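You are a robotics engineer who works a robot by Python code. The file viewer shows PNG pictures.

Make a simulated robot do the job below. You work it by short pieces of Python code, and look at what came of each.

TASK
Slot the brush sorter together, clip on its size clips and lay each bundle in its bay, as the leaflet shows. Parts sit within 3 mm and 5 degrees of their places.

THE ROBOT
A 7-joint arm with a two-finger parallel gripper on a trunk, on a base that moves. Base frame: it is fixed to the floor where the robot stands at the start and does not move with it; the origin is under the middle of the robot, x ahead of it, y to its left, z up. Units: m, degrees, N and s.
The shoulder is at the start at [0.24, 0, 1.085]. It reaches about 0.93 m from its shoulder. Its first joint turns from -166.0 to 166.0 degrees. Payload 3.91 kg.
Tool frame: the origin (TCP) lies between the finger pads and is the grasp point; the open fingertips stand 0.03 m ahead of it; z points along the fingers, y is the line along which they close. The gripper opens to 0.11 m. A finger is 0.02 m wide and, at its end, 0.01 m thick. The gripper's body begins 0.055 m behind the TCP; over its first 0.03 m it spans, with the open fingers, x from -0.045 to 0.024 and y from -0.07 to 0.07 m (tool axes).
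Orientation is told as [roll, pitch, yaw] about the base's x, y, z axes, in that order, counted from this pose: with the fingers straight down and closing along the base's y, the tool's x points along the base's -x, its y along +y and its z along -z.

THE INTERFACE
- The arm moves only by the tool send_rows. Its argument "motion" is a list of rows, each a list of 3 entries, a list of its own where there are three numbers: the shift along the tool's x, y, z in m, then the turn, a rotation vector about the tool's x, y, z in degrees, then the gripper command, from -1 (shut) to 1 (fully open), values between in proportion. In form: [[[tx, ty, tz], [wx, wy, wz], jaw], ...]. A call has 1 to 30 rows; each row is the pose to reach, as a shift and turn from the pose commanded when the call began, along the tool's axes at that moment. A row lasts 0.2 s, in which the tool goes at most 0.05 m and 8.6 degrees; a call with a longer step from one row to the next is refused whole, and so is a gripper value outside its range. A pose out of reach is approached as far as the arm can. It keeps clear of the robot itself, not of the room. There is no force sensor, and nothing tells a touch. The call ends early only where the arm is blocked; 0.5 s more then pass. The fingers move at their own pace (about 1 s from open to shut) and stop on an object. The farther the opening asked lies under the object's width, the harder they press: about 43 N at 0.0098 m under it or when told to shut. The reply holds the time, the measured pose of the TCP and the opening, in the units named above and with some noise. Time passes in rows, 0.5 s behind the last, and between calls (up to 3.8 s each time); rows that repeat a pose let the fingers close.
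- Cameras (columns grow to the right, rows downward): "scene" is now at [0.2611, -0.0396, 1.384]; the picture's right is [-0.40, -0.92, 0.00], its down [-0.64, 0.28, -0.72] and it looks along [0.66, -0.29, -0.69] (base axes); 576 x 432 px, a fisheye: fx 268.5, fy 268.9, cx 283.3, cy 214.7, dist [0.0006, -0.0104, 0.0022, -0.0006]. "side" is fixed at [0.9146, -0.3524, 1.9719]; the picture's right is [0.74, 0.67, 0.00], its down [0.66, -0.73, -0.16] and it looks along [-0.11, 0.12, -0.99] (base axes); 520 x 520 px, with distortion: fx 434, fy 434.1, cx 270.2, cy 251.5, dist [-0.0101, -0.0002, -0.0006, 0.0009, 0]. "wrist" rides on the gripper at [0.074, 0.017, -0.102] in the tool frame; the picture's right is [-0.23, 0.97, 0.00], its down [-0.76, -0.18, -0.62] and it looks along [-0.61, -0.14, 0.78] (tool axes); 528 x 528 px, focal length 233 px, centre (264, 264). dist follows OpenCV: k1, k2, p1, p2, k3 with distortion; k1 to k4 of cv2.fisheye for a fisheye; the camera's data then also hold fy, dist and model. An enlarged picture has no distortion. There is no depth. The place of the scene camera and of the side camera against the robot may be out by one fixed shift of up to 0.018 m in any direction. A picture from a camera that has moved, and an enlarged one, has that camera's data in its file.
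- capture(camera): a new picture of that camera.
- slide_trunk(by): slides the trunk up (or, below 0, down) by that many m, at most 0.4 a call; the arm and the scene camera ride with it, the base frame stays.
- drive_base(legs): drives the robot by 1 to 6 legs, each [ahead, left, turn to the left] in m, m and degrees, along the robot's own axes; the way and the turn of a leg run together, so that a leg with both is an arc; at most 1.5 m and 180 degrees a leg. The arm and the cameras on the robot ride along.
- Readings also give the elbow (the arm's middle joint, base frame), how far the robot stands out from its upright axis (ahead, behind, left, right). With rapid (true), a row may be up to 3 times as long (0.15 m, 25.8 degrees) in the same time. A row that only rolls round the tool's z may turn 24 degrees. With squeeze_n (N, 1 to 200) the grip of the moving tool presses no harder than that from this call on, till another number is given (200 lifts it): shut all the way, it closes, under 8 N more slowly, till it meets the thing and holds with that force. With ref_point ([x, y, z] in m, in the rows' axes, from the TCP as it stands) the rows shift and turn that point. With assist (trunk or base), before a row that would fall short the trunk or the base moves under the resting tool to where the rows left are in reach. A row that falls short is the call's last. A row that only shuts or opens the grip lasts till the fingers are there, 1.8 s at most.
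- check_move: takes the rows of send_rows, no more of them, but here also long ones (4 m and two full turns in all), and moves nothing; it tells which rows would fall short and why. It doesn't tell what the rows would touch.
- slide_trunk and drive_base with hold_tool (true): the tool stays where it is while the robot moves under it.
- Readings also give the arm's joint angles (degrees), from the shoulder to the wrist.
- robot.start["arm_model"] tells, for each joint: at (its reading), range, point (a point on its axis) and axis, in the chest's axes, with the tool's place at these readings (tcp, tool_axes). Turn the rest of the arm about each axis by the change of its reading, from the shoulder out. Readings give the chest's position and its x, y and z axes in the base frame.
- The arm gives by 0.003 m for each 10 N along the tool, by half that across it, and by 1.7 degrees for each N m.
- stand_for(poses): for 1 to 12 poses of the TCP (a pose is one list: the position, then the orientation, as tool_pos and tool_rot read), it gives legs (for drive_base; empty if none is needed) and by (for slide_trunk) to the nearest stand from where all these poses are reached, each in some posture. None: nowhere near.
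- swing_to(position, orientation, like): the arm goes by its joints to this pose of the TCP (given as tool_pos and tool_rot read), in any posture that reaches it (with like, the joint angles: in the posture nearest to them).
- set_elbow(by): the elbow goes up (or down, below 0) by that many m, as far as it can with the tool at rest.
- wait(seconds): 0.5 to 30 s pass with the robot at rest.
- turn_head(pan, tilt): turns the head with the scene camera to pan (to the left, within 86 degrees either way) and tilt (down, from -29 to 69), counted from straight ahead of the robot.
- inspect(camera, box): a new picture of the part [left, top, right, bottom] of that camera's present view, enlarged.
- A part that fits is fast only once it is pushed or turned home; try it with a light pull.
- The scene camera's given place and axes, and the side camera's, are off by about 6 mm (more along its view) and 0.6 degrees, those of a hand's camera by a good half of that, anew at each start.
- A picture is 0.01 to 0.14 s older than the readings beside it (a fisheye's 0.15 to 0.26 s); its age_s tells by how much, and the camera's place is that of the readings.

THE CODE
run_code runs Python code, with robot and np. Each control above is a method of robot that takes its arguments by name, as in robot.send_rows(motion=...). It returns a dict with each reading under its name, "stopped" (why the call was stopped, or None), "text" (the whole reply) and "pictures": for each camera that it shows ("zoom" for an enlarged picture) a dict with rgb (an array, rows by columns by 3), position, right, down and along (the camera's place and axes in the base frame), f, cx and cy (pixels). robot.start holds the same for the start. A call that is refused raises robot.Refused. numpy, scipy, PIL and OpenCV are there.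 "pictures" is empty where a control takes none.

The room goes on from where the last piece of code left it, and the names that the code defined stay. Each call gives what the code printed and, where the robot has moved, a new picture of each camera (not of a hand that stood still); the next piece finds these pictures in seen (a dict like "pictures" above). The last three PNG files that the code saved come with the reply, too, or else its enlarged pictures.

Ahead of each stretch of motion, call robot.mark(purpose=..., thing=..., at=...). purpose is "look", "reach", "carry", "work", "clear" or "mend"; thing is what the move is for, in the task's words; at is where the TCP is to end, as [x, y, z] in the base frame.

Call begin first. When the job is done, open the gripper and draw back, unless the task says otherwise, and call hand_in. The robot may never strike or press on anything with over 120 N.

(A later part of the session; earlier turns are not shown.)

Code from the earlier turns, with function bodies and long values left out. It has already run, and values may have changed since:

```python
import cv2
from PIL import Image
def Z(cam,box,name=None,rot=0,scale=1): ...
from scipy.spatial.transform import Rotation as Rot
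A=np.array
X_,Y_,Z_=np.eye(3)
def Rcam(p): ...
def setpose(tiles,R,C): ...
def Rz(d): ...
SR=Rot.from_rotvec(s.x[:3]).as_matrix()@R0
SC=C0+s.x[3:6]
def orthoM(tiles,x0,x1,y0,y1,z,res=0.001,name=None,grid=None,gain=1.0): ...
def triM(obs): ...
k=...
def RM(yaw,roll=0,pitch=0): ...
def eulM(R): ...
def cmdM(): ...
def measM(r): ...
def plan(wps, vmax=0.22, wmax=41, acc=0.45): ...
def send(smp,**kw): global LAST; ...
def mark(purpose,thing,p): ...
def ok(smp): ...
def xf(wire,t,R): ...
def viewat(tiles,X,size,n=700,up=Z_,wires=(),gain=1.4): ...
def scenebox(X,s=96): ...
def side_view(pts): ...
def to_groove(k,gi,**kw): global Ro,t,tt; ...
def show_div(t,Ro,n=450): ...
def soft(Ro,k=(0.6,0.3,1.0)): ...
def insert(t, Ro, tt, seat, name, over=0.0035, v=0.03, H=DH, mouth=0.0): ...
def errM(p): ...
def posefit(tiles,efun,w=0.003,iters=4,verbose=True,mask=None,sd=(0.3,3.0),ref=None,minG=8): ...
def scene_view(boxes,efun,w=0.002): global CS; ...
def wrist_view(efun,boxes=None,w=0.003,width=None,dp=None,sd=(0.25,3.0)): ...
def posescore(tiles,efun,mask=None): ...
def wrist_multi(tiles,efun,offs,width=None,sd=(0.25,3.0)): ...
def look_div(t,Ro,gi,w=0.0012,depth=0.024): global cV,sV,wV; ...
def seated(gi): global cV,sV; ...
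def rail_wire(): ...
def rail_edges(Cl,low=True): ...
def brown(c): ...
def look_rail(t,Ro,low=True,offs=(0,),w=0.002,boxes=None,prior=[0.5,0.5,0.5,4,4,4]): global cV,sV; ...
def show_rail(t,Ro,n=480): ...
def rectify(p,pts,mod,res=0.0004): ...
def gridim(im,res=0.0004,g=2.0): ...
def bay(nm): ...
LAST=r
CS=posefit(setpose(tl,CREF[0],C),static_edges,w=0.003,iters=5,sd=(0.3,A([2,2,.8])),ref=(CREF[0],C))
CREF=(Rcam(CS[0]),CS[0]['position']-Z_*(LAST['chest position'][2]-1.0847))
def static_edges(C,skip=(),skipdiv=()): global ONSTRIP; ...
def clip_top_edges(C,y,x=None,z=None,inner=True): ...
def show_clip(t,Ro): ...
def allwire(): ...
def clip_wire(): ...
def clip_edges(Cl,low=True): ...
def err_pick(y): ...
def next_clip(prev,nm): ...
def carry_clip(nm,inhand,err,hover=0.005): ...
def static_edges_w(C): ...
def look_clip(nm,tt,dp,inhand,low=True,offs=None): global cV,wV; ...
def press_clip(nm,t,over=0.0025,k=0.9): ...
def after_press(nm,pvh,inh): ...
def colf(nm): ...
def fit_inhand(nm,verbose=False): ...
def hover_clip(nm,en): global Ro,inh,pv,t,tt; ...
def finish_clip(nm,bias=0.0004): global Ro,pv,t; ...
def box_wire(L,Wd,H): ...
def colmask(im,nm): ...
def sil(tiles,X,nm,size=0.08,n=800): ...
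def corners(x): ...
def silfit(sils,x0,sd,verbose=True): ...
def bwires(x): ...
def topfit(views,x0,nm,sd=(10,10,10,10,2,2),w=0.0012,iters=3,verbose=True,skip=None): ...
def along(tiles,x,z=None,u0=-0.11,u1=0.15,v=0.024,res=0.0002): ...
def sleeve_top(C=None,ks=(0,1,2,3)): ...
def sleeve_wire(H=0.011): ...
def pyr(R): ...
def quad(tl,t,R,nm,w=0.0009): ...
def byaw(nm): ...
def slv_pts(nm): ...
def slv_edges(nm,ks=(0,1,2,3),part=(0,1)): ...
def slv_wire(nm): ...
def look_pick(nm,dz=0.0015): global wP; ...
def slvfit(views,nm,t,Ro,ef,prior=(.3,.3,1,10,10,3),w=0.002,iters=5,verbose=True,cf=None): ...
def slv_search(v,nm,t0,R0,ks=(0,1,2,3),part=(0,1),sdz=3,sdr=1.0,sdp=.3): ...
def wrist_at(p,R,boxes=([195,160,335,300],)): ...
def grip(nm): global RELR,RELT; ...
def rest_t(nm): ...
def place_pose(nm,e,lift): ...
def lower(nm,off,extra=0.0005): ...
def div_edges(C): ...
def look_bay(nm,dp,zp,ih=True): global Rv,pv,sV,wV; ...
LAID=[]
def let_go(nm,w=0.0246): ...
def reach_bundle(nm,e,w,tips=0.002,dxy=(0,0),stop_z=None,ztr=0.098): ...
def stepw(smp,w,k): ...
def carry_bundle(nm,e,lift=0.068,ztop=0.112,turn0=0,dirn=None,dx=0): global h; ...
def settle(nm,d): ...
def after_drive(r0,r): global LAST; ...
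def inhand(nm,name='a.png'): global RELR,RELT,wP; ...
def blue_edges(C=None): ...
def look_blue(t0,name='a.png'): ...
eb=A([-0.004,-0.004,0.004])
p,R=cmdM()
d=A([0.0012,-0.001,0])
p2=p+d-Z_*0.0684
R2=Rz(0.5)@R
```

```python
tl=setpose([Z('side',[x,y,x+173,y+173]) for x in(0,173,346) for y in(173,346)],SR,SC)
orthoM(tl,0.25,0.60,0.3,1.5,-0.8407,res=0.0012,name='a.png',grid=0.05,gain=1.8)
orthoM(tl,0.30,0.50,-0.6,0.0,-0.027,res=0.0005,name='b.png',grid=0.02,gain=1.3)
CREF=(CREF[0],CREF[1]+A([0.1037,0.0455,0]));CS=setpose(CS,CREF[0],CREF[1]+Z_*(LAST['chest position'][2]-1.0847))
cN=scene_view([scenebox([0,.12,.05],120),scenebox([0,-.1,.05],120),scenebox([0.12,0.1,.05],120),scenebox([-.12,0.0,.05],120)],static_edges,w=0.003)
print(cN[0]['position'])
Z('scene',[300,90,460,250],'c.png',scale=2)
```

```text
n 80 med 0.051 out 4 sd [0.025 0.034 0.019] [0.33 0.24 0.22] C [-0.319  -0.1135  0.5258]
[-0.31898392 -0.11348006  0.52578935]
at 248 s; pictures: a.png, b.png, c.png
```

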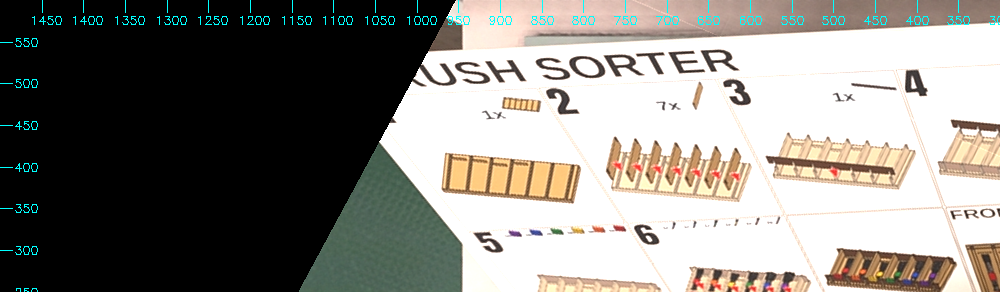

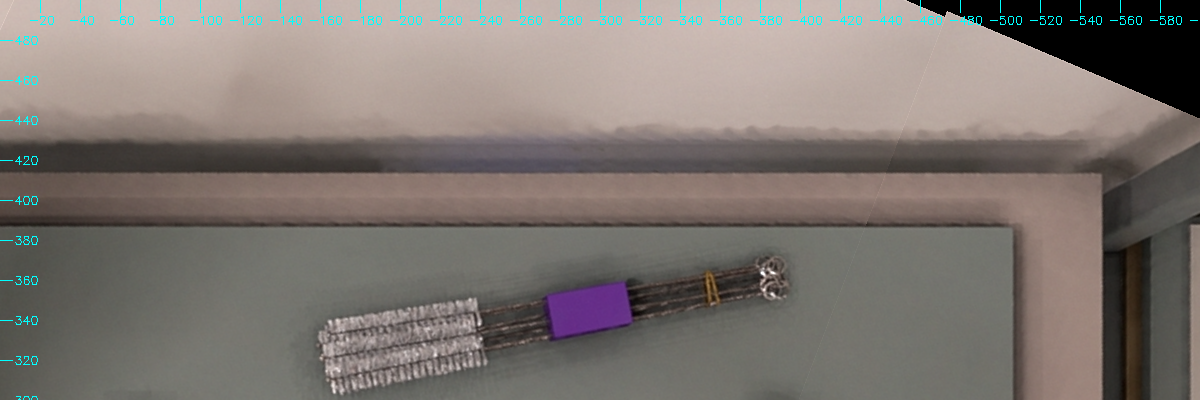

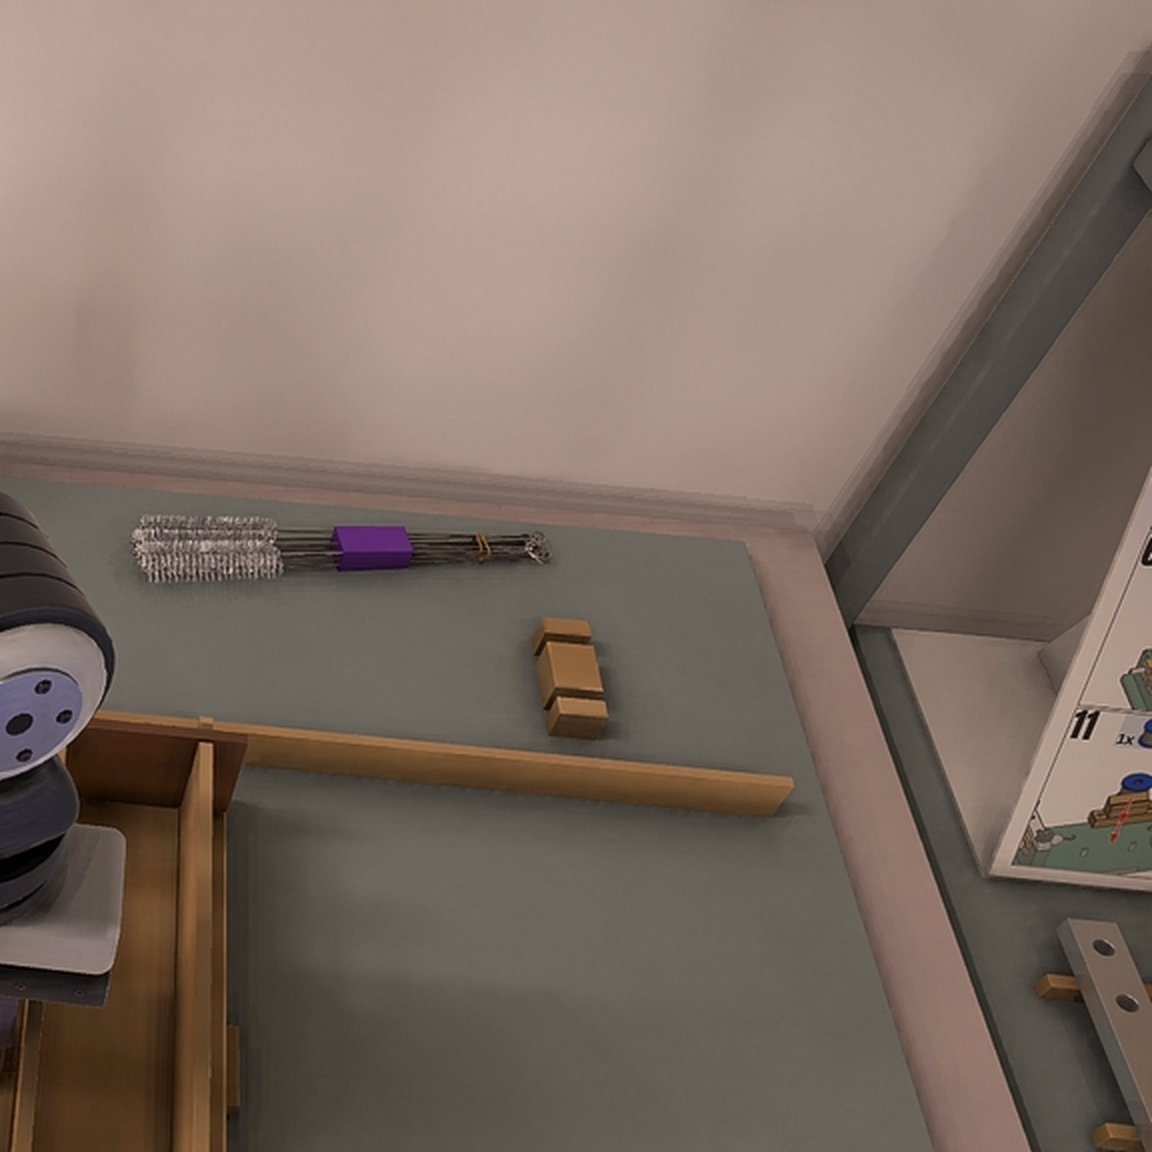

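```python
sw=setpose([Z('scene',[140,0,210,60])],Rcam(cN[0]),cN[0]['position'])
s2=setpose([Z('side',[460,370,520,430])],SR,SC)
Image.fromarray(np.hstack([cv2.resize(sw[0]['rgb'],(600,514)),cv2.resize(s2[0]['rgb'],(514,514))])).save('a.png')
pm,_=measM(LAST)
sw2=side_view([[-0.02,-0.095,0.28],[-0.02,-0.04,0.28],[0.02,-0.13,0.28],[-0.06,-0.13,0.28]])
im=orthoM(sw2,-0.12,0.08,-0.195,0.005,0.27,res=0.0003,grid=0.02,gain=1.5)
cv2.circle(im,(int((0.005+0.0947)/0.0003),int((0.08+0.019)/0.0003)),4,(255,0,0),-1)
cw=setpose([Z('scene',[300,90,460,250])],Rcam(cN[0]),cN[0]['position'])
i2=orthoM(cw,0.30,0.50,-0.4,-0.2,-0.027,res=0.0003,grid=0.02,gain=1.3)
Image.fromarray(np.hstack([im[:666],i2[:666]])).save('b.png')
print(robot.start['arm_model'])
```

```text
{'at': [-49.74, 98.87, 57.4, 127.49, 61.82, 109.16, 94.78], 'range': [[-164.0, 164.0], [-66.0, 124.0], [-147.0, 147.0], [2.0, 147.0], [-164.0, 164.0], [-115.0, 115.0], [-172.0, 172.0]], 'point': [[0.1, 0.0, 0.1], [0.1, 0.0, 0.0], [0.169, 0.0814, 0.0166], [0.3507, 0.25, 0.0743], [0.3903, 0.1496, 0.1279], [0.4096, -0.0808, 0.2083], [0.4096, -0.0808, 0.1383]], 'axis': [[0.0, 0.0, -1.0], [0.7631, -0.6463, 0.0], [0.6385, 0.754, 0.1541], [0.4951, -0.2492, -0.8323], [0.0788, -0.9412, 0.3286], [0.9965, 0.0836, 0.0003], [0.0003, -0.0003, -1.0]], 'slides': [False, False, False, False, False, False, False], 'tcp': [0.4096, -0.0808, 0.0033], 'tool_axes': [[-1.0, -0.0003, -0.0003], [-0.0003, 1.0, -0.0003], [0.0003, -0.0003, -1.0]]}
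at 248 s; pictures: a.png, b.png
```

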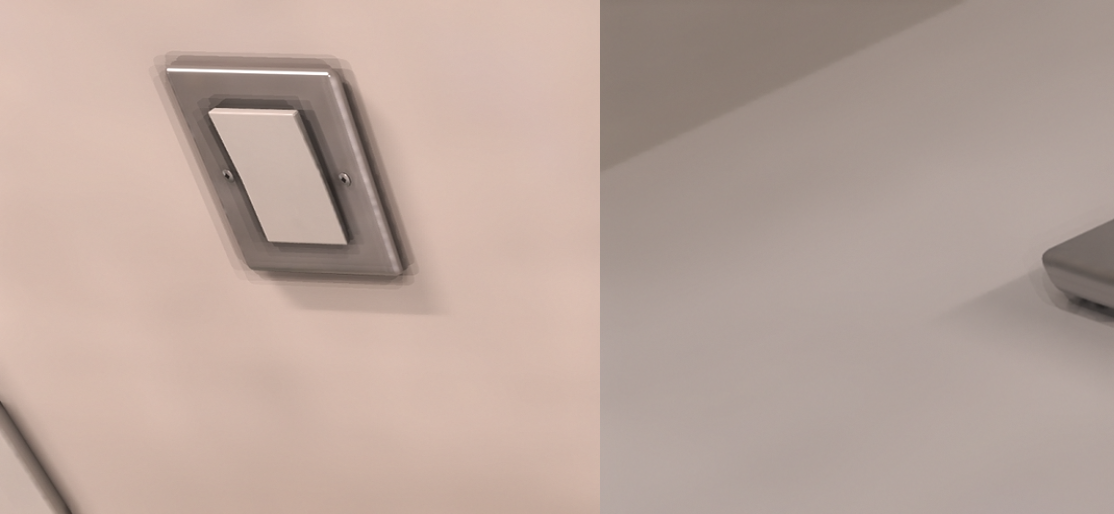

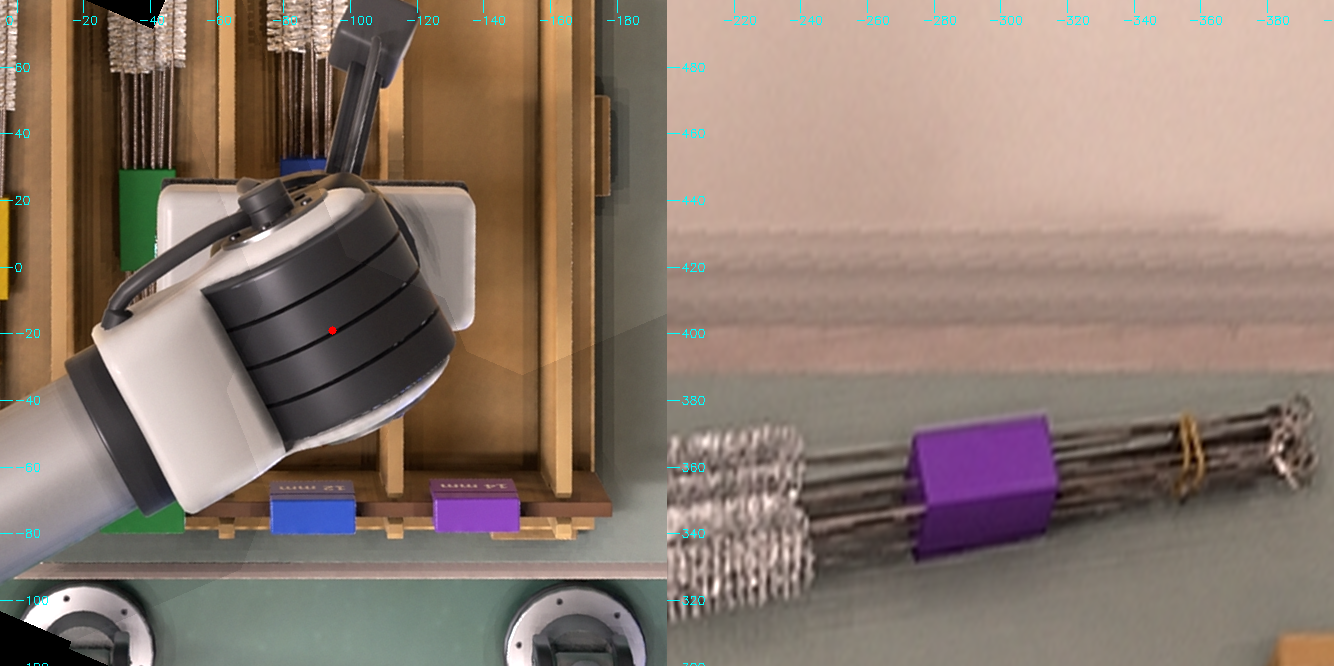

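```python
def ray(t,u,v,W_,H_):
    hh,ww=t['rgb'].shape[:2];u=u*ww/W_;v=v*hh/H_;d=t['right']*(u-t['cx'])/t['f']+t['down']*(v-t['cy'])/t['f']+t['along'];return t['position']+d
X,e_=triM([(sw,ray(sw[0],398,274,600,514)),(s2,ray(s2[0],443,260,514,514))]);print('switch plate corner',X,e_)
assert X[0]>0.412
smp,g=reach_bundle('purple',A([-0.0055,-0.0035,0.0005]),0.034,tips=0.002);assert ok(smp)
let_go('blue',0.0246)
smp,g=reach_bundle('purple',A([-0.0055,-0.0035,0.0005]),0.034,tips=0.002);smp=stepw(smp,0.034,6)
mark('reach','purple bundle',g);r=send(smp)
pv,rel=look_pick('purple')
```

```text
switch plate corner [0.42861423 0.26713555 0.35884044] [0.0004128970680268092, 0.0004128970680265315]
t 248.9 rows 1 stopped None | cmd [-15.8 -92.3  25.5] [  0.     0.   179.98] | meas-cmd [-4.7 -1.4  2.7] [-0.3   0.1  -0.28] w 0.025 q [-77.5, 95.3, 94.8, 139.4, 89.8, 82.7, -61.4] chest z 1.0893
t 254.4 rows 21 stopped None | cmd [ 348.9 -288.4    6. ] [  0.     0.   -78.63] | meas-cmd [-6.  -2.6  4.6] [-0.45  0.22 -0.27] w 0.0337 q [-8.9, 92.8, 103.8, 44.6, 77.7, 82.3, -135.7] chest z 1.0891
sleeve [ 346.98 -289.11  -11.48] [ 9.961e+01 -3.960e+00  3.000e-02] edges [7, 3, 7, 3] med 0.01
true tool [ 339.2  -293.67   10.37] true-cmd [-9.66 -5.31  4.37] | sleeve top in tool [ 1.14  4.55 23.55] yaw diff -1.49 | tips over mat 5.87
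at 254 s; pictures: scene, wrist, side, a.png
```

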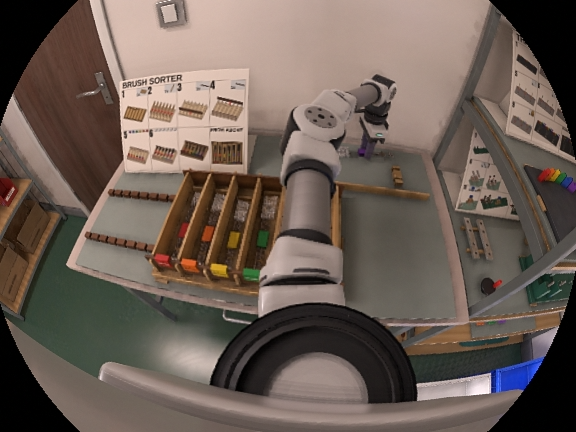

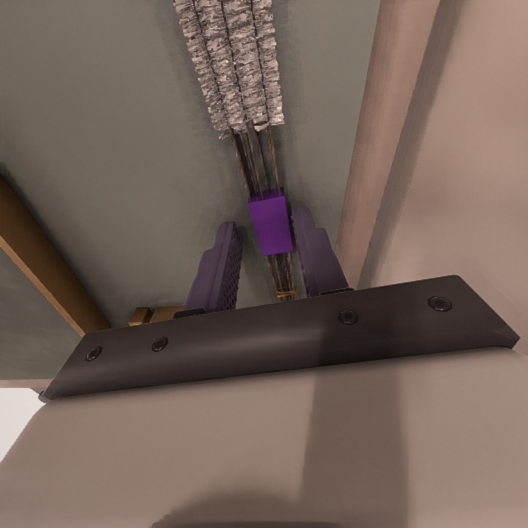

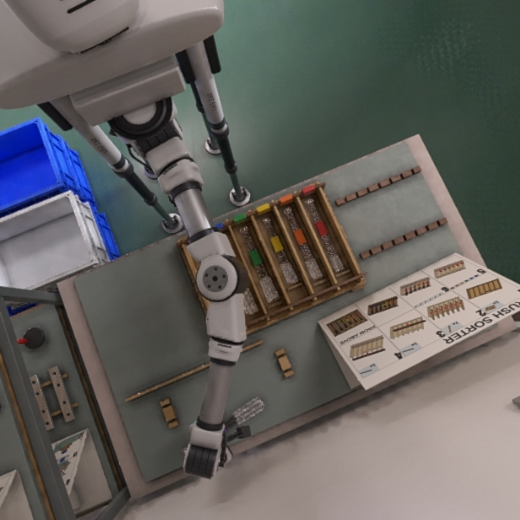

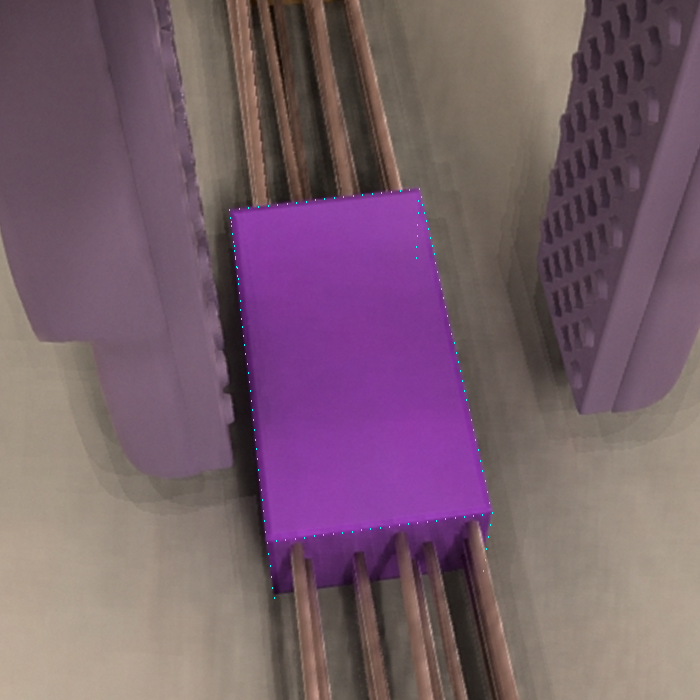

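```python
p,R=cmdM();d=A([0.0036,0.0015,-0.0035]);R2=Rz(-1.2)@R
mark('reach','purple bundle',p+d)
r=send([(p+d*[0.8,0.8,0.4],R2,0.034),(p+d,R2,0.034),(p+d,R2,0.0)])
pm,Rm_=measM(LAST);wP=wrist_at(pm,Rm_)
R0=Rm_@RM(180).T@Rot.from_euler('y',-3.8,degrees=True).as_matrix()
t_,R_=slv_search(wP,'purple',pm+Rm_@A([0,0,0.020]),R0,sdz=1.5)
RELT=Rm_.T@(t_-pm);RELR=Rm_.T@R_;print(RELT*1e3,(pyr(R_)[0]-eulM(Rm_)[2]+90)%180-90)
Image.fromarray(viewat(wP,t_,.07,700,wires=xf(slv_wire('purple'),t_,R_))).save('a.png')
```

```text
t 256.3 rows 3 stopped None | cmd [ 352.5 -286.9    2.5] [  0.     0.   -79.83] | meas-cmd [-5.3 -3.9  3.8] [-0.35  0.24 -0.07] w 0.0199 q [-7.8, 92.1, 103.8, 41.9, 77.8, 82.4, -133.2] chest z 1.0892
sleeve [ 346.93 -290.34  -13.74] [99.24 -3.51  0.41] edges [4, 3, 7, 3] med 0.06
[ 0.56122668 -0.05174379 20.04174505] -0.8600000000000136
at 256 s; pictures: scene, wrist, side, a.png
```

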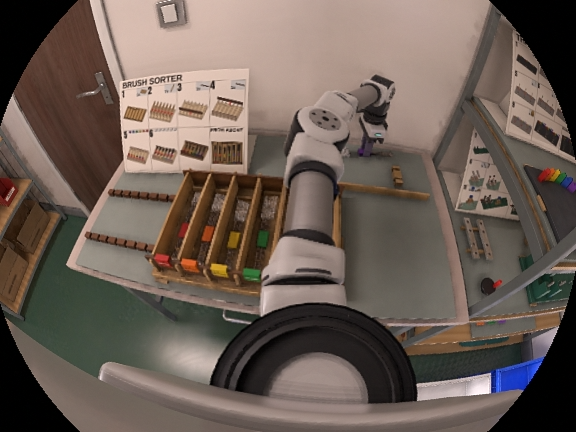

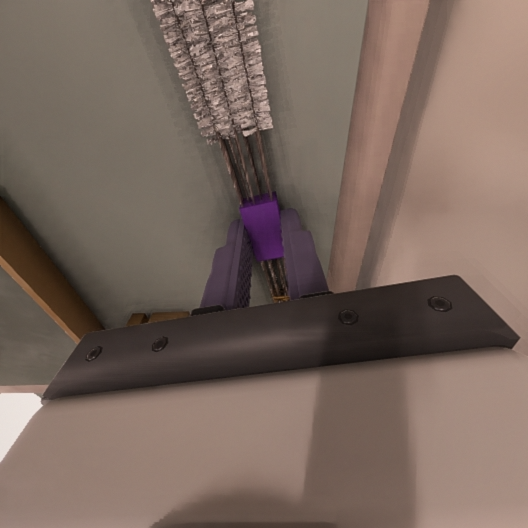

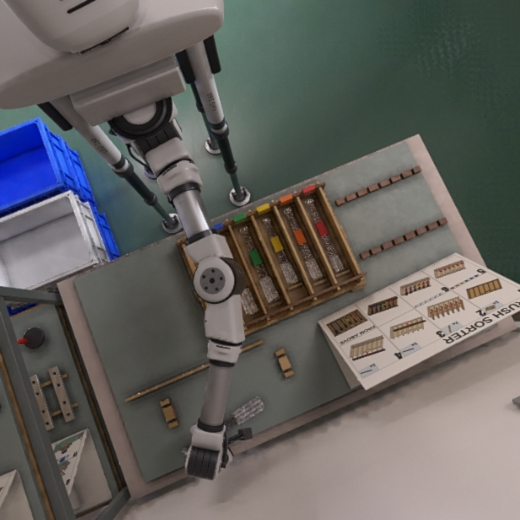

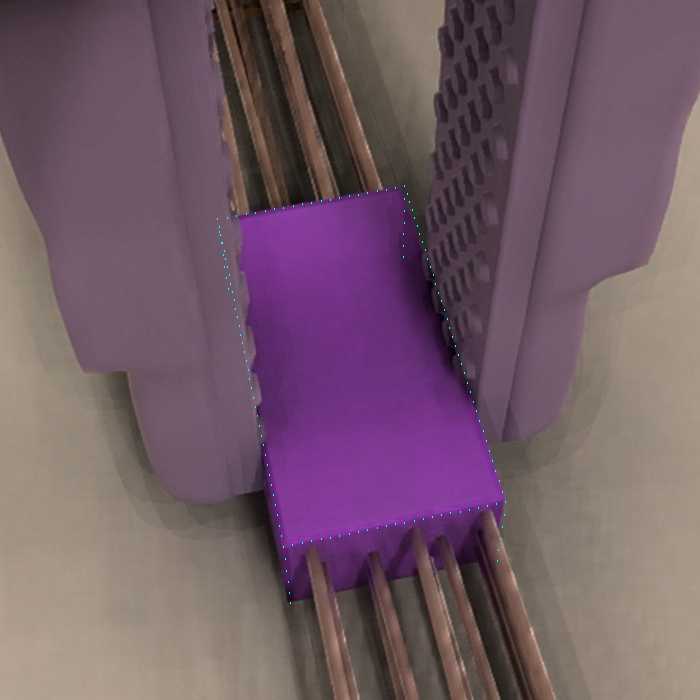

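```python
eb=A([-0.005,-0.0022,0.004])
h,Rp=place_pose('purple',eb,0.070);h=h-X_*0.001;p,R=cmdM();f=0.2
Rm1=Rot.from_rotvec(Rot.from_matrix(Rp@R.T).as_rotvec()*f).as_matrix()@R
smp=plan([dict(p=p+Z_*0.04,v=0.11,blend=0.016),dict(p=[*(p+(h-p)*f)[:2],0.104],R=Rm1,blend=0.03),dict(p=h,R=Rp)])
for s_ in smp: print((s_[0]*1e3).round(1),round(eulM(s_[1])[2],1))
assert ok(smp)
mark('carry','purple bundle',h);r=send(smp)
off=look_bay('purple',eb+[0,0,0.001],0.078)
```

```text
[ 352.5 -286.9   11.1] -79.8
[ 352.  -286.7   32.6] -80.0
[ 333.3 -280.    58.7] -85.1
[ 304.  -269.5   83.5] 266.9
[ 274.6 -259.   100.4] 258.9
[ 245.3 -248.5  103.3] 250.9
[ 215.9 -238.   102.8] 242.9
[ 186.6 -227.5  102.2] 234.9
[ 157.2 -217.   101.6] 226.9
[ 127.8 -206.5  101. ] 218.9
[  98.5 -196.   100.5] 210.9
[  69.1 -185.5   99.9] 202.9
[  39.8 -175.    99.3] 194.8
[  11.9 -165.    98.8] 187.2
[  -5.6 -158.7   98.5] 182.5
[ -11.6 -156.6   98.3] 180.8
t 260.0 rows 16 stopped None | cmd [ -11.6 -156.6   98.3] [  0.     0.   180.84] | meas-cmd [-1.7 -1.7  4.5] [-0.6   0.09 -0.44] w 0.0199 q [-67.1, 101.9, 83.1, 137.9, 76.6, 85.3, -71.5] chest z 1.088
sleeve [ -13.01 -158.51   82.71] [-0.43 -4.38 -0.44] edges [4, 3, 5, 3] med 0.05
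sleeve top in tool [3.200e-01 1.000e-02 2.009e+01] yaw diff -0.83
score 6.8
vis tool [ -16.54 -158.71  103.52] [-4.8000e-01  8.0000e-02  1.8041e+02] | vis-cmd [-4.98 -2.1   5.19] [-0.48  0.08 -0.43] | vis-meas [-3.24 -0.42  0.72] [ 0.12 -0.01  0.01]
sleeve off (x from kinematics) [-1.25 -0.14 71.13] [-0.43 -4.39 -0.32]
at 260 s; pictures: scene, wrist, side, a.png, b.png
```

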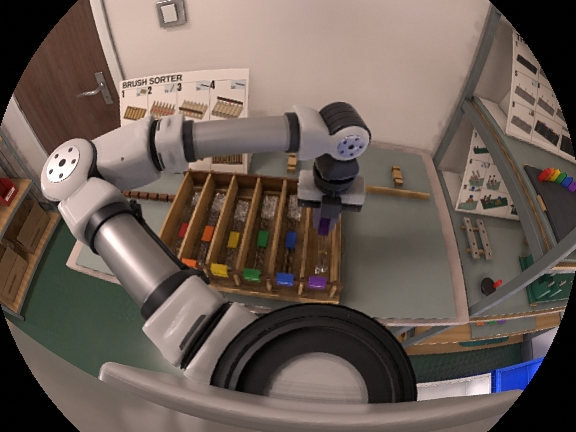

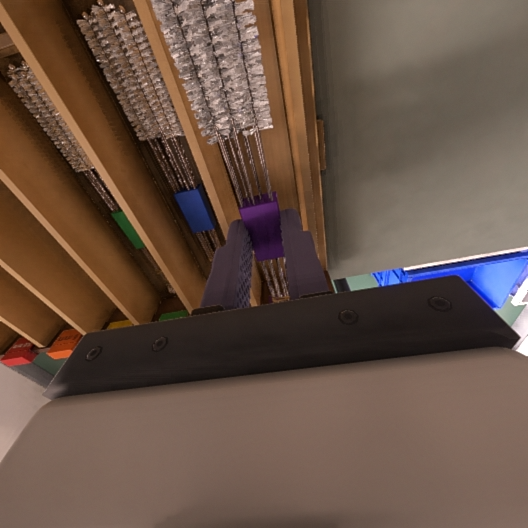

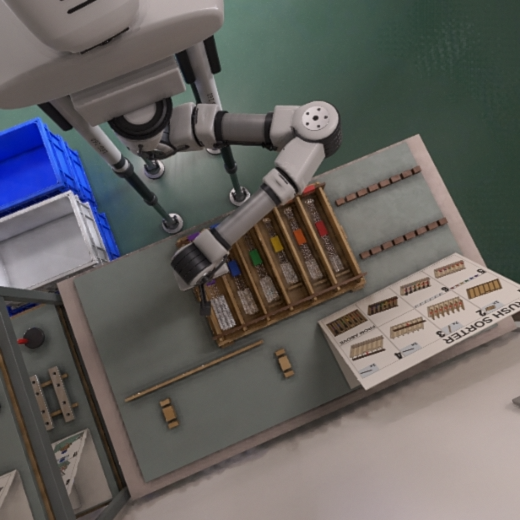

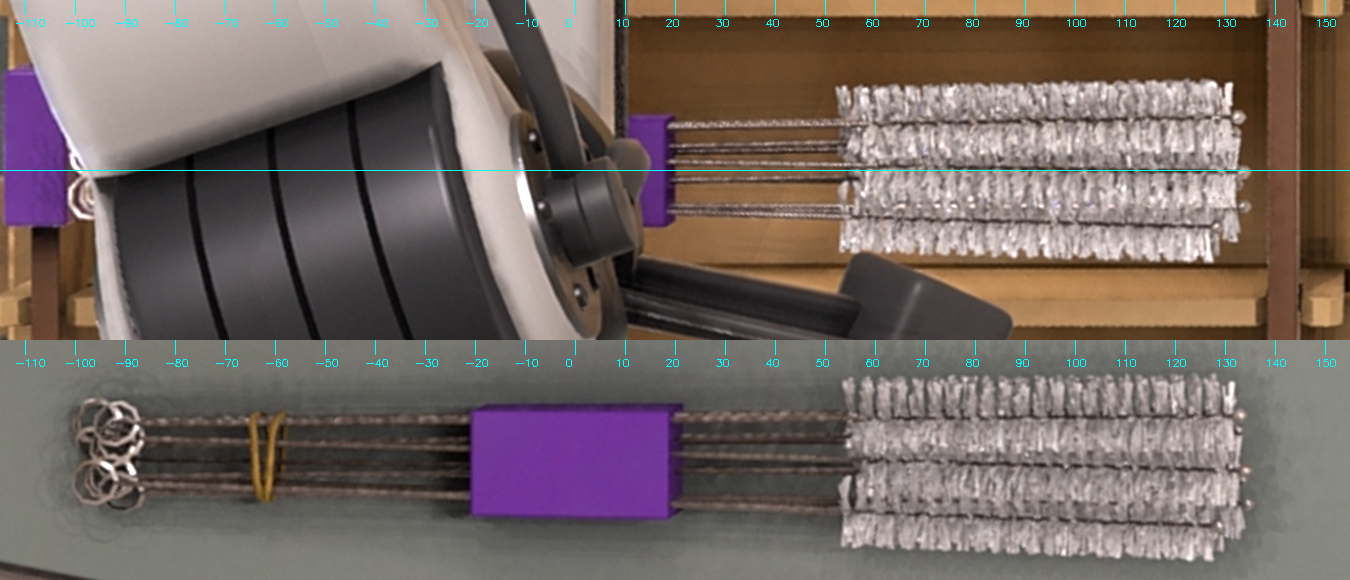

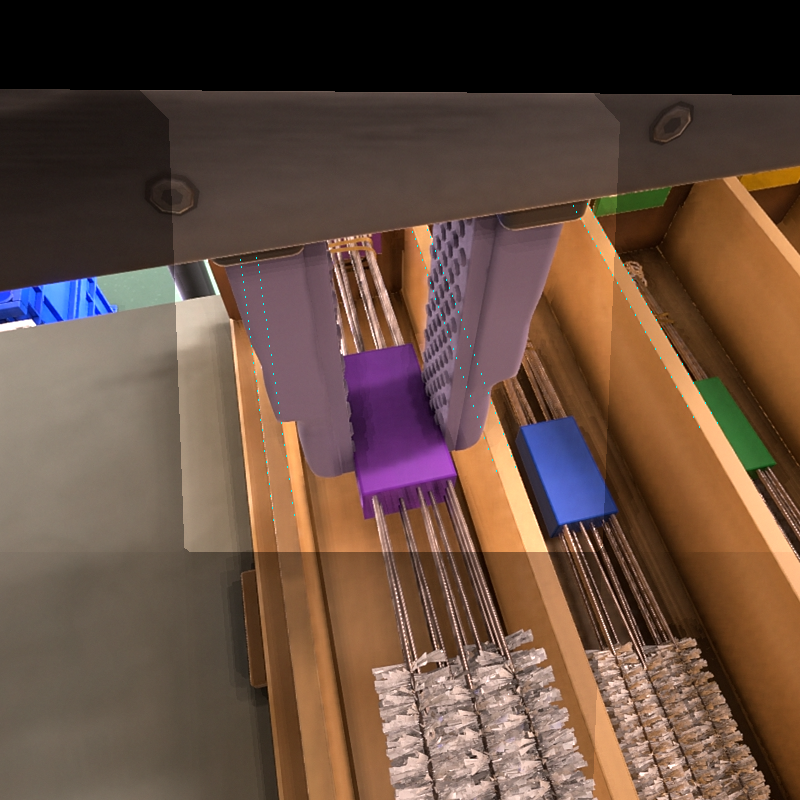

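```python
p,R=cmdM();p2=p+[0,0,-0.0688];R2=Rz(0.25)@R
mark('carry','purple bundle',p2)
r=send(plan([dict(p=p-Z_*0.03,R=R2,v=0.055,blend=0.003),dict(p=p2+Z_*0.008,v=0.08,blend=0.002),dict(p=p2,v=0.035)]))
off=look_bay('purple',A([-0.0045,-0.0022,0.006]),0.008)
```

```text
t 261.7 rows 7 stopped None | cmd [ -11.6 -156.6   29.5] [  0.     0.   181.09] | meas-cmd [-3.6 -3.2  2.9] [-0.71  0.29 -0.09] w 0.0199 q [-65.4, 97.4, 94.8, 139.0, 88.3, 80.8, -74.3] chest z 1.0892
sleeve [ -14.83 -160.01   12.39] [-0.33 -3.99 -0.03] edges [4, 3, 5, 3] med 0.06
sleeve top in tool [ 0.4  -0.04 20.01] yaw diff -1.33
score 10.9
vis tool [ -15.96 -160.08   34.85] [ -0.32   0.26 180.78] | vis-cmd [-4.4  -3.47  5.32] [-0.32  0.26 -0.31] | vis-meas [-0.83 -0.27  2.45] [ 0.38 -0.03 -0.22]
sleeve off (x from kinematics) [-0.65 -1.4   2.55] [-0.58 -4.02  0.35]
at 262 s; pictures: scene, wrist, side, a.png, b.png
```

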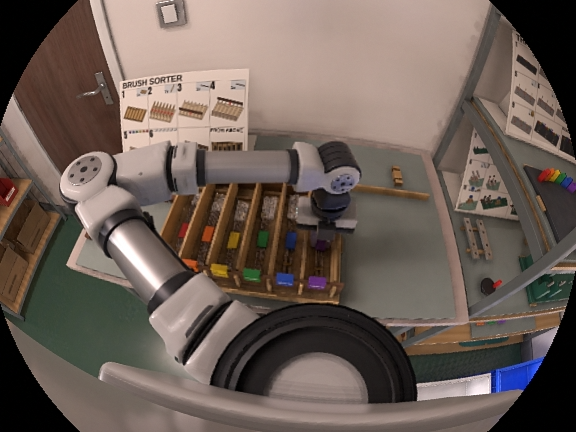

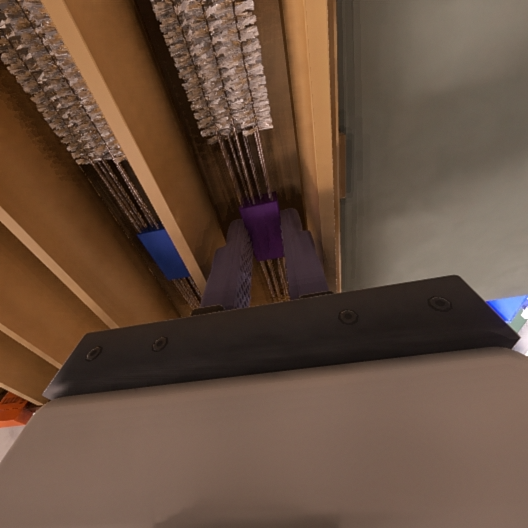

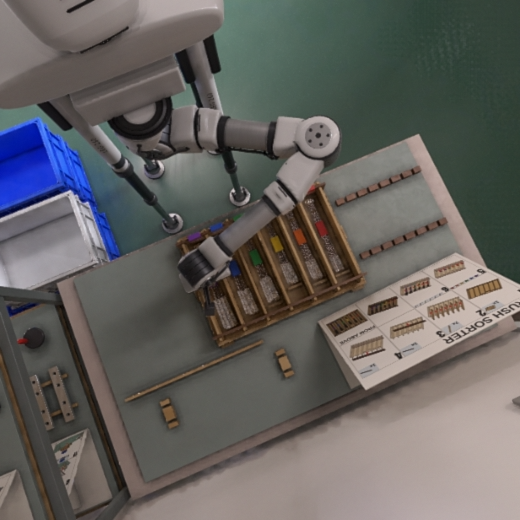

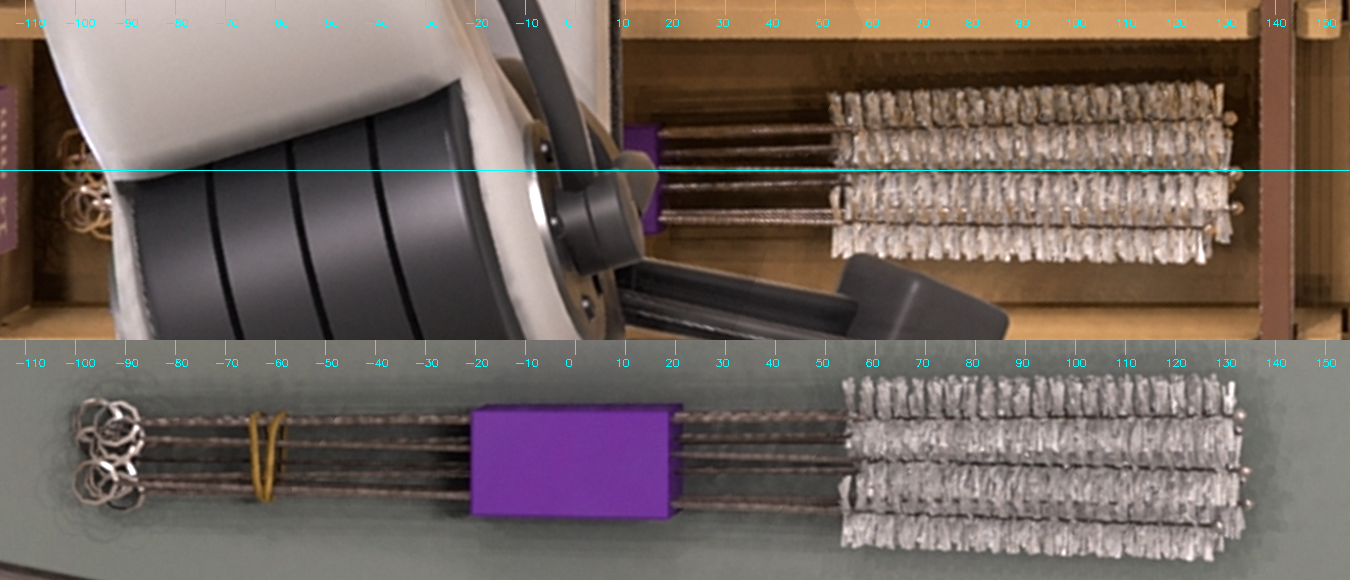

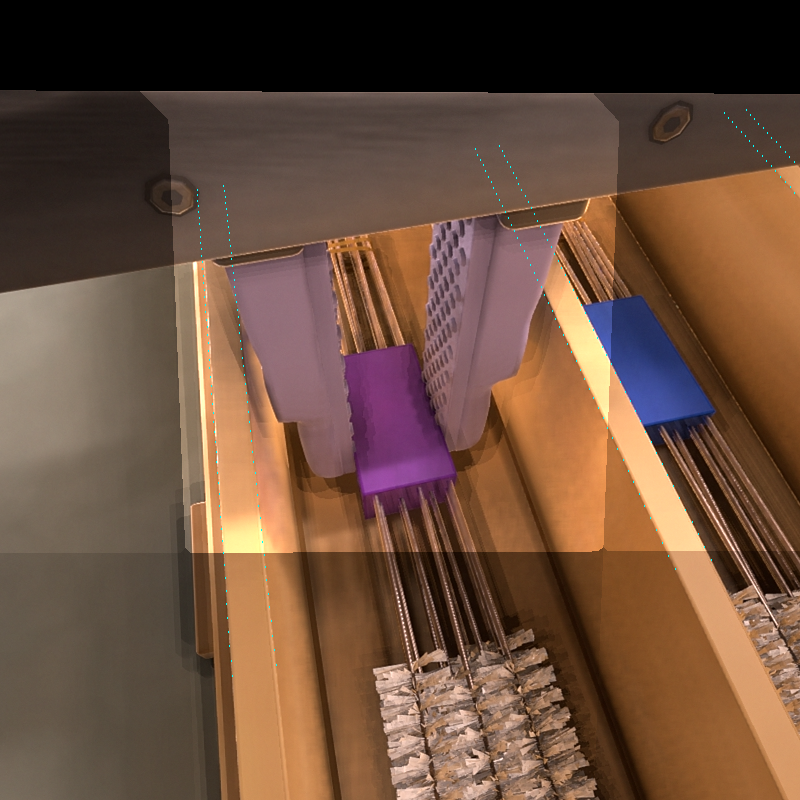

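```python
settle('purple',[0.0016,0.0012,-0.0005])
off=look_bay('purple',A([-0.0055,-0.003,0.0055]),0.008)
```

```text
t 262.2 rows 2 stopped None | cmd [ -10.  -155.4   29. ] [  0.     0.   181.09] | meas-cmd [-5.5 -2.3  4.6] [-0.71  0.29 -0.09] w 0.0199 q [-65.6, 97.3, 94.8, 138.8, 88.3, 80.9, -73.9] chest z 1.0892
sleeve [ -15.12 -157.53   13.56] [-2.37 -3.78  1.59] edges [6, 3, 3, 3] med 0.1
sleeve top in tool [ 0.42 -0.45 20.04] yaw diff -3.37
score 11.2
vis tool [ -15.48 -158.96   34.82] [ -0.29   0.33 180.8 ] | vis-cmd [-5.52 -3.55  5.79] [-0.29  0.33 -0.29] | vis-meas [-0.05 -1.22  1.22] [ 0.42  0.04 -0.2 ]
sleeve off (x from kinematics) [-0.17  0.15  2.49] [-2.61 -3.73  2.  ]
at 262 s; pictures: scene, wrist, side, a.png, b.png
```

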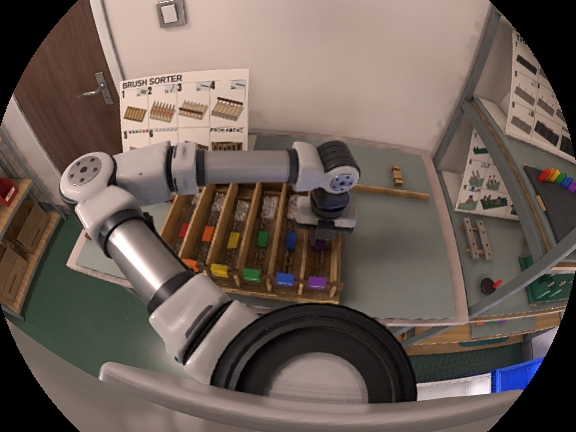

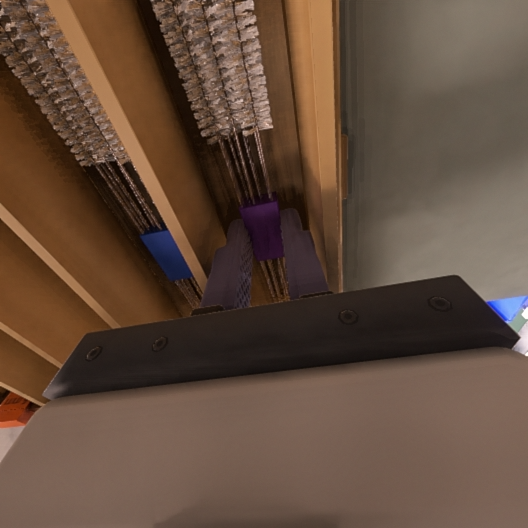

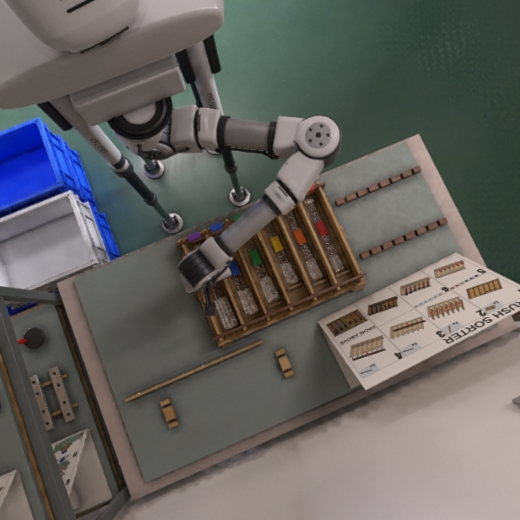

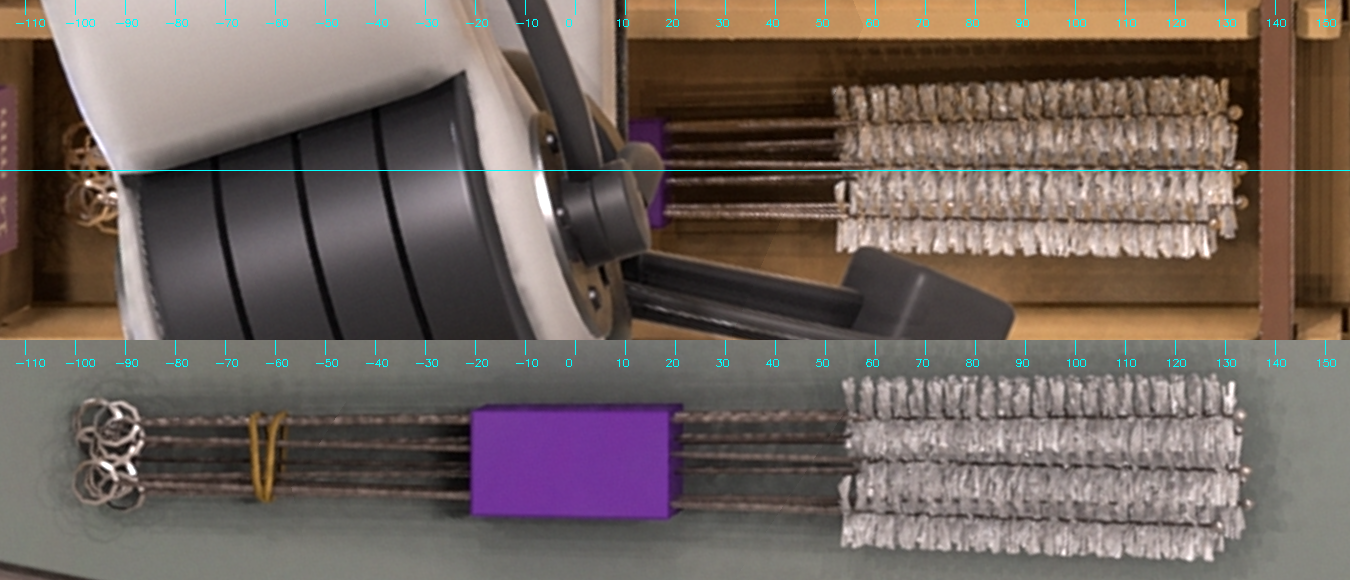

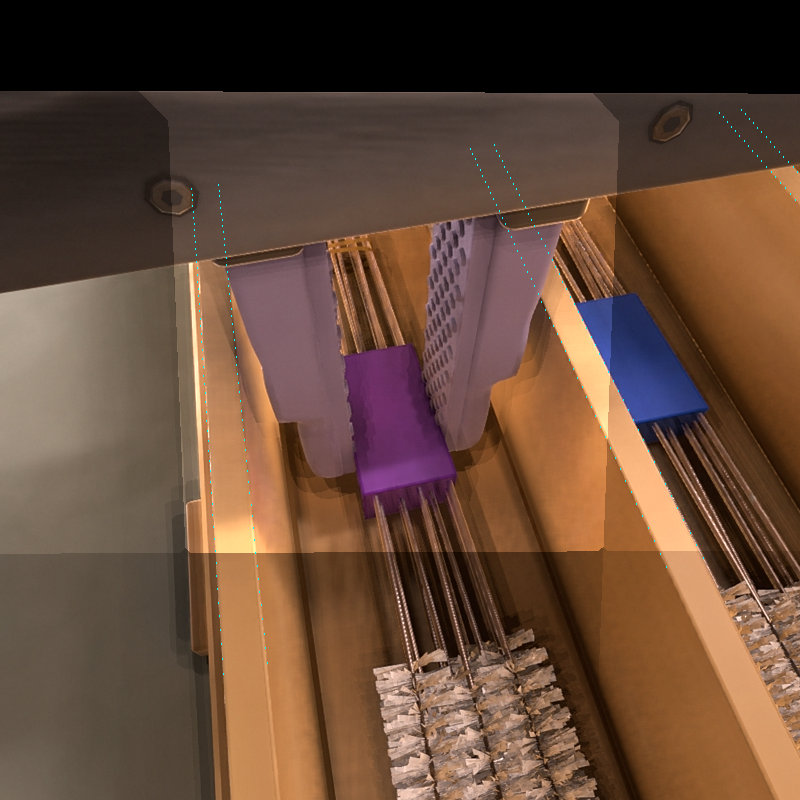

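```python
p,R=cmdM();end=A([-0.16,0.17,0.19])
smp=plan([dict(p=[p[0],p[1],0.05],v=0.07),dict(p=[p[0],p[1],0.125],blend=0.025,v=0.16),dict(p=[-0.05,0.03,0.17],blend=0.06),dict(p=end)])
print([tuple((s_[0]*1e3).round()) for s_ in smp]);assert ok(smp)
mark('clear','purple bundle',end);send([(p,R,0.0244)]);LAID.append('purple')
k=next(i for i,s_ in enumerate(smp) if s_[0][2]>0.12)+1
smp=stepw(smp,0.11,k);r=send(smp)
sE=side_view([[x,y,0.02] for x in(0.1,0.0,-0.1) for y in(0.16,0.055,-0.055,-0.16)])
im=orthoM(sE,-0.165,0.155,-0.23,0.23,0.008,res=0.0003,grid=0.02,gain=1.7)
Image.fromarray(im).save('a.png')
```

```text
[(np.float64(-10.0), np.float64(-155.0), np.float64(38.0)), (np.float64(-10.0), np.float64(-155.0), np.float64(52.0)), (np.float64(-10.0), np.float64(-155.0), np.float64(77.0)), (np.float64(-10.0), np.float64(-155.0), np.float64(109.0)), (np.float64(-16.0), np.float64(-126.0), np.float64(132.0)), (np.float64(-25.0), np.float64(-84.0), np.float64(142.0)), (np.float64(-34.0), np.float64(-43.0), np.float64(152.0)), (np.float64(-45.0), np.float64(-1.0), np.float64(162.0)), (np.float64(-62.0), np.float64(38.0), np.float64(170.0)), (np.float64(-85.0), np.float64(75.0), np.float64(176.0)), (np.float64(-112.0), np.float64(109.0), np.float64(181.0)), (np.float64(-138.0), np.float64(142.0), np.float64(186.0)), (np.float64(-155.0), np.float64(163.0), np.float64(189.0)), (np.float64(-160.0), np.float64(170.0), np.float64(190.0))]
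would fall short: row 13, 14 (row 13: the arm would meet the robot's body; short by 0.018 m and 0.0 degrees; another posture of the arm reaches the last pose; with assist the robot looks for a place from which the rows are in reach)
Traceback (most recent call last):
  File "code156", line 3, in <module>
    print([tuple((s_[0]*1e3).round()) for s_ in smp]);assert ok(smp)
                                                             ~~^^^^^
AssertionError
at 262 s; pictures: scene, wrist, side
```

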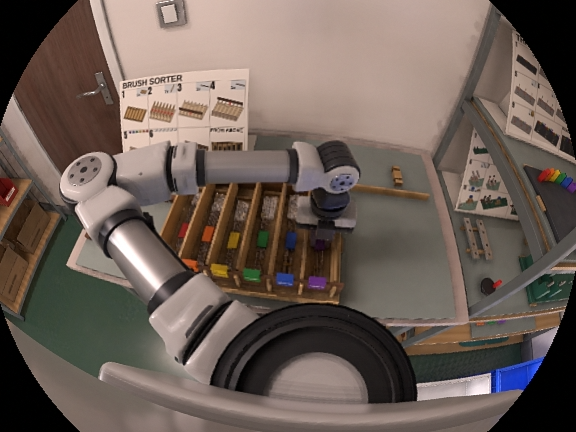

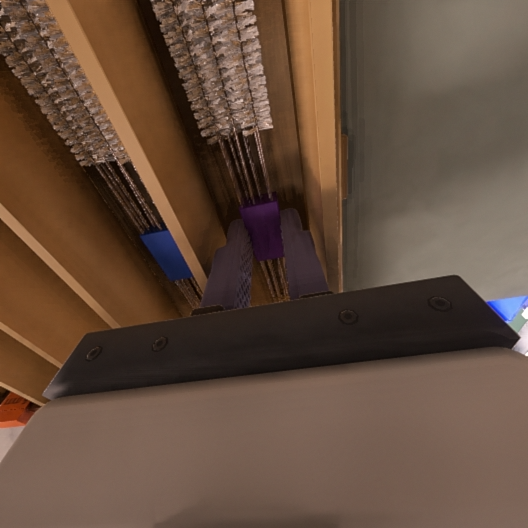

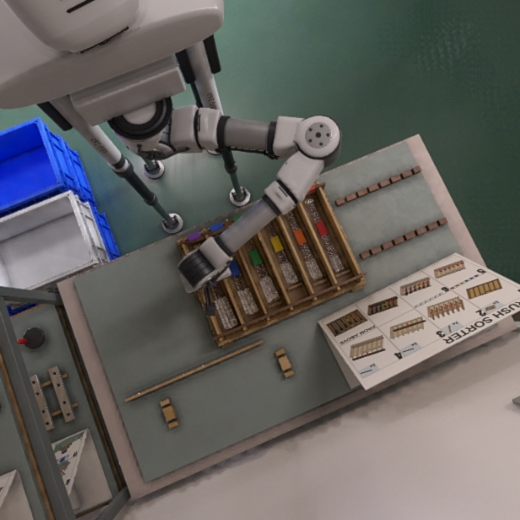

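```python
p,R=cmdM();end=A([-0.07,0.20,0.20])
smp=plan([dict(p=[p[0],p[1],0.05],v=0.07),dict(p=[p[0],p[1],0.135],blend=0.03,v=0.16),dict(p=end)])
assert ok(smp)
mark('clear','purple bundle',end);send([(p,R,0.0244)]);LAID.append('purple')
k=next(i for i,s_ in enumerate(smp) if s_[0][2]>0.12)+2
smp=stepw(smp,0.11,k);r=send(smp)
sE=side_view([[x,y,0.02] for x in(0.1,0.0,-0.1) for y in(0.16,0.055,-0.055,-0.16)])
im=orthoM(sE,-0.165,0.155,-0.23,0.23,0.008,res=0.0003,grid=0.02,gain=1.7)
Image.fromarray(im).save('a.png')
```

```text
t 263.2 rows 1 stopped None | cmd [ -10.  -155.4   29. ] [  0.     0.   181.09] | meas-cmd [-5.2 -2.1  4.6] [-0.71  0.29 -0.09] w 0.024 q [-65.6, 97.3, 94.8, 138.8, 88.3, 80.9, -73.8] chest z 1.0892
t 266.6 rows 15 stopped None | cmd [-70. 200. 200.] [  0.     0.   181.09] | meas-cmd [-1.8  1.2  1.1] [-0.7   0.19 -0.19] w 0.11 q [-111.7, 104.0, 74.8, 113.1, 70.4, 98.2, -5.7] chest z 1.0892
at 267 s; pictures: scene, wrist, side, a.png
```

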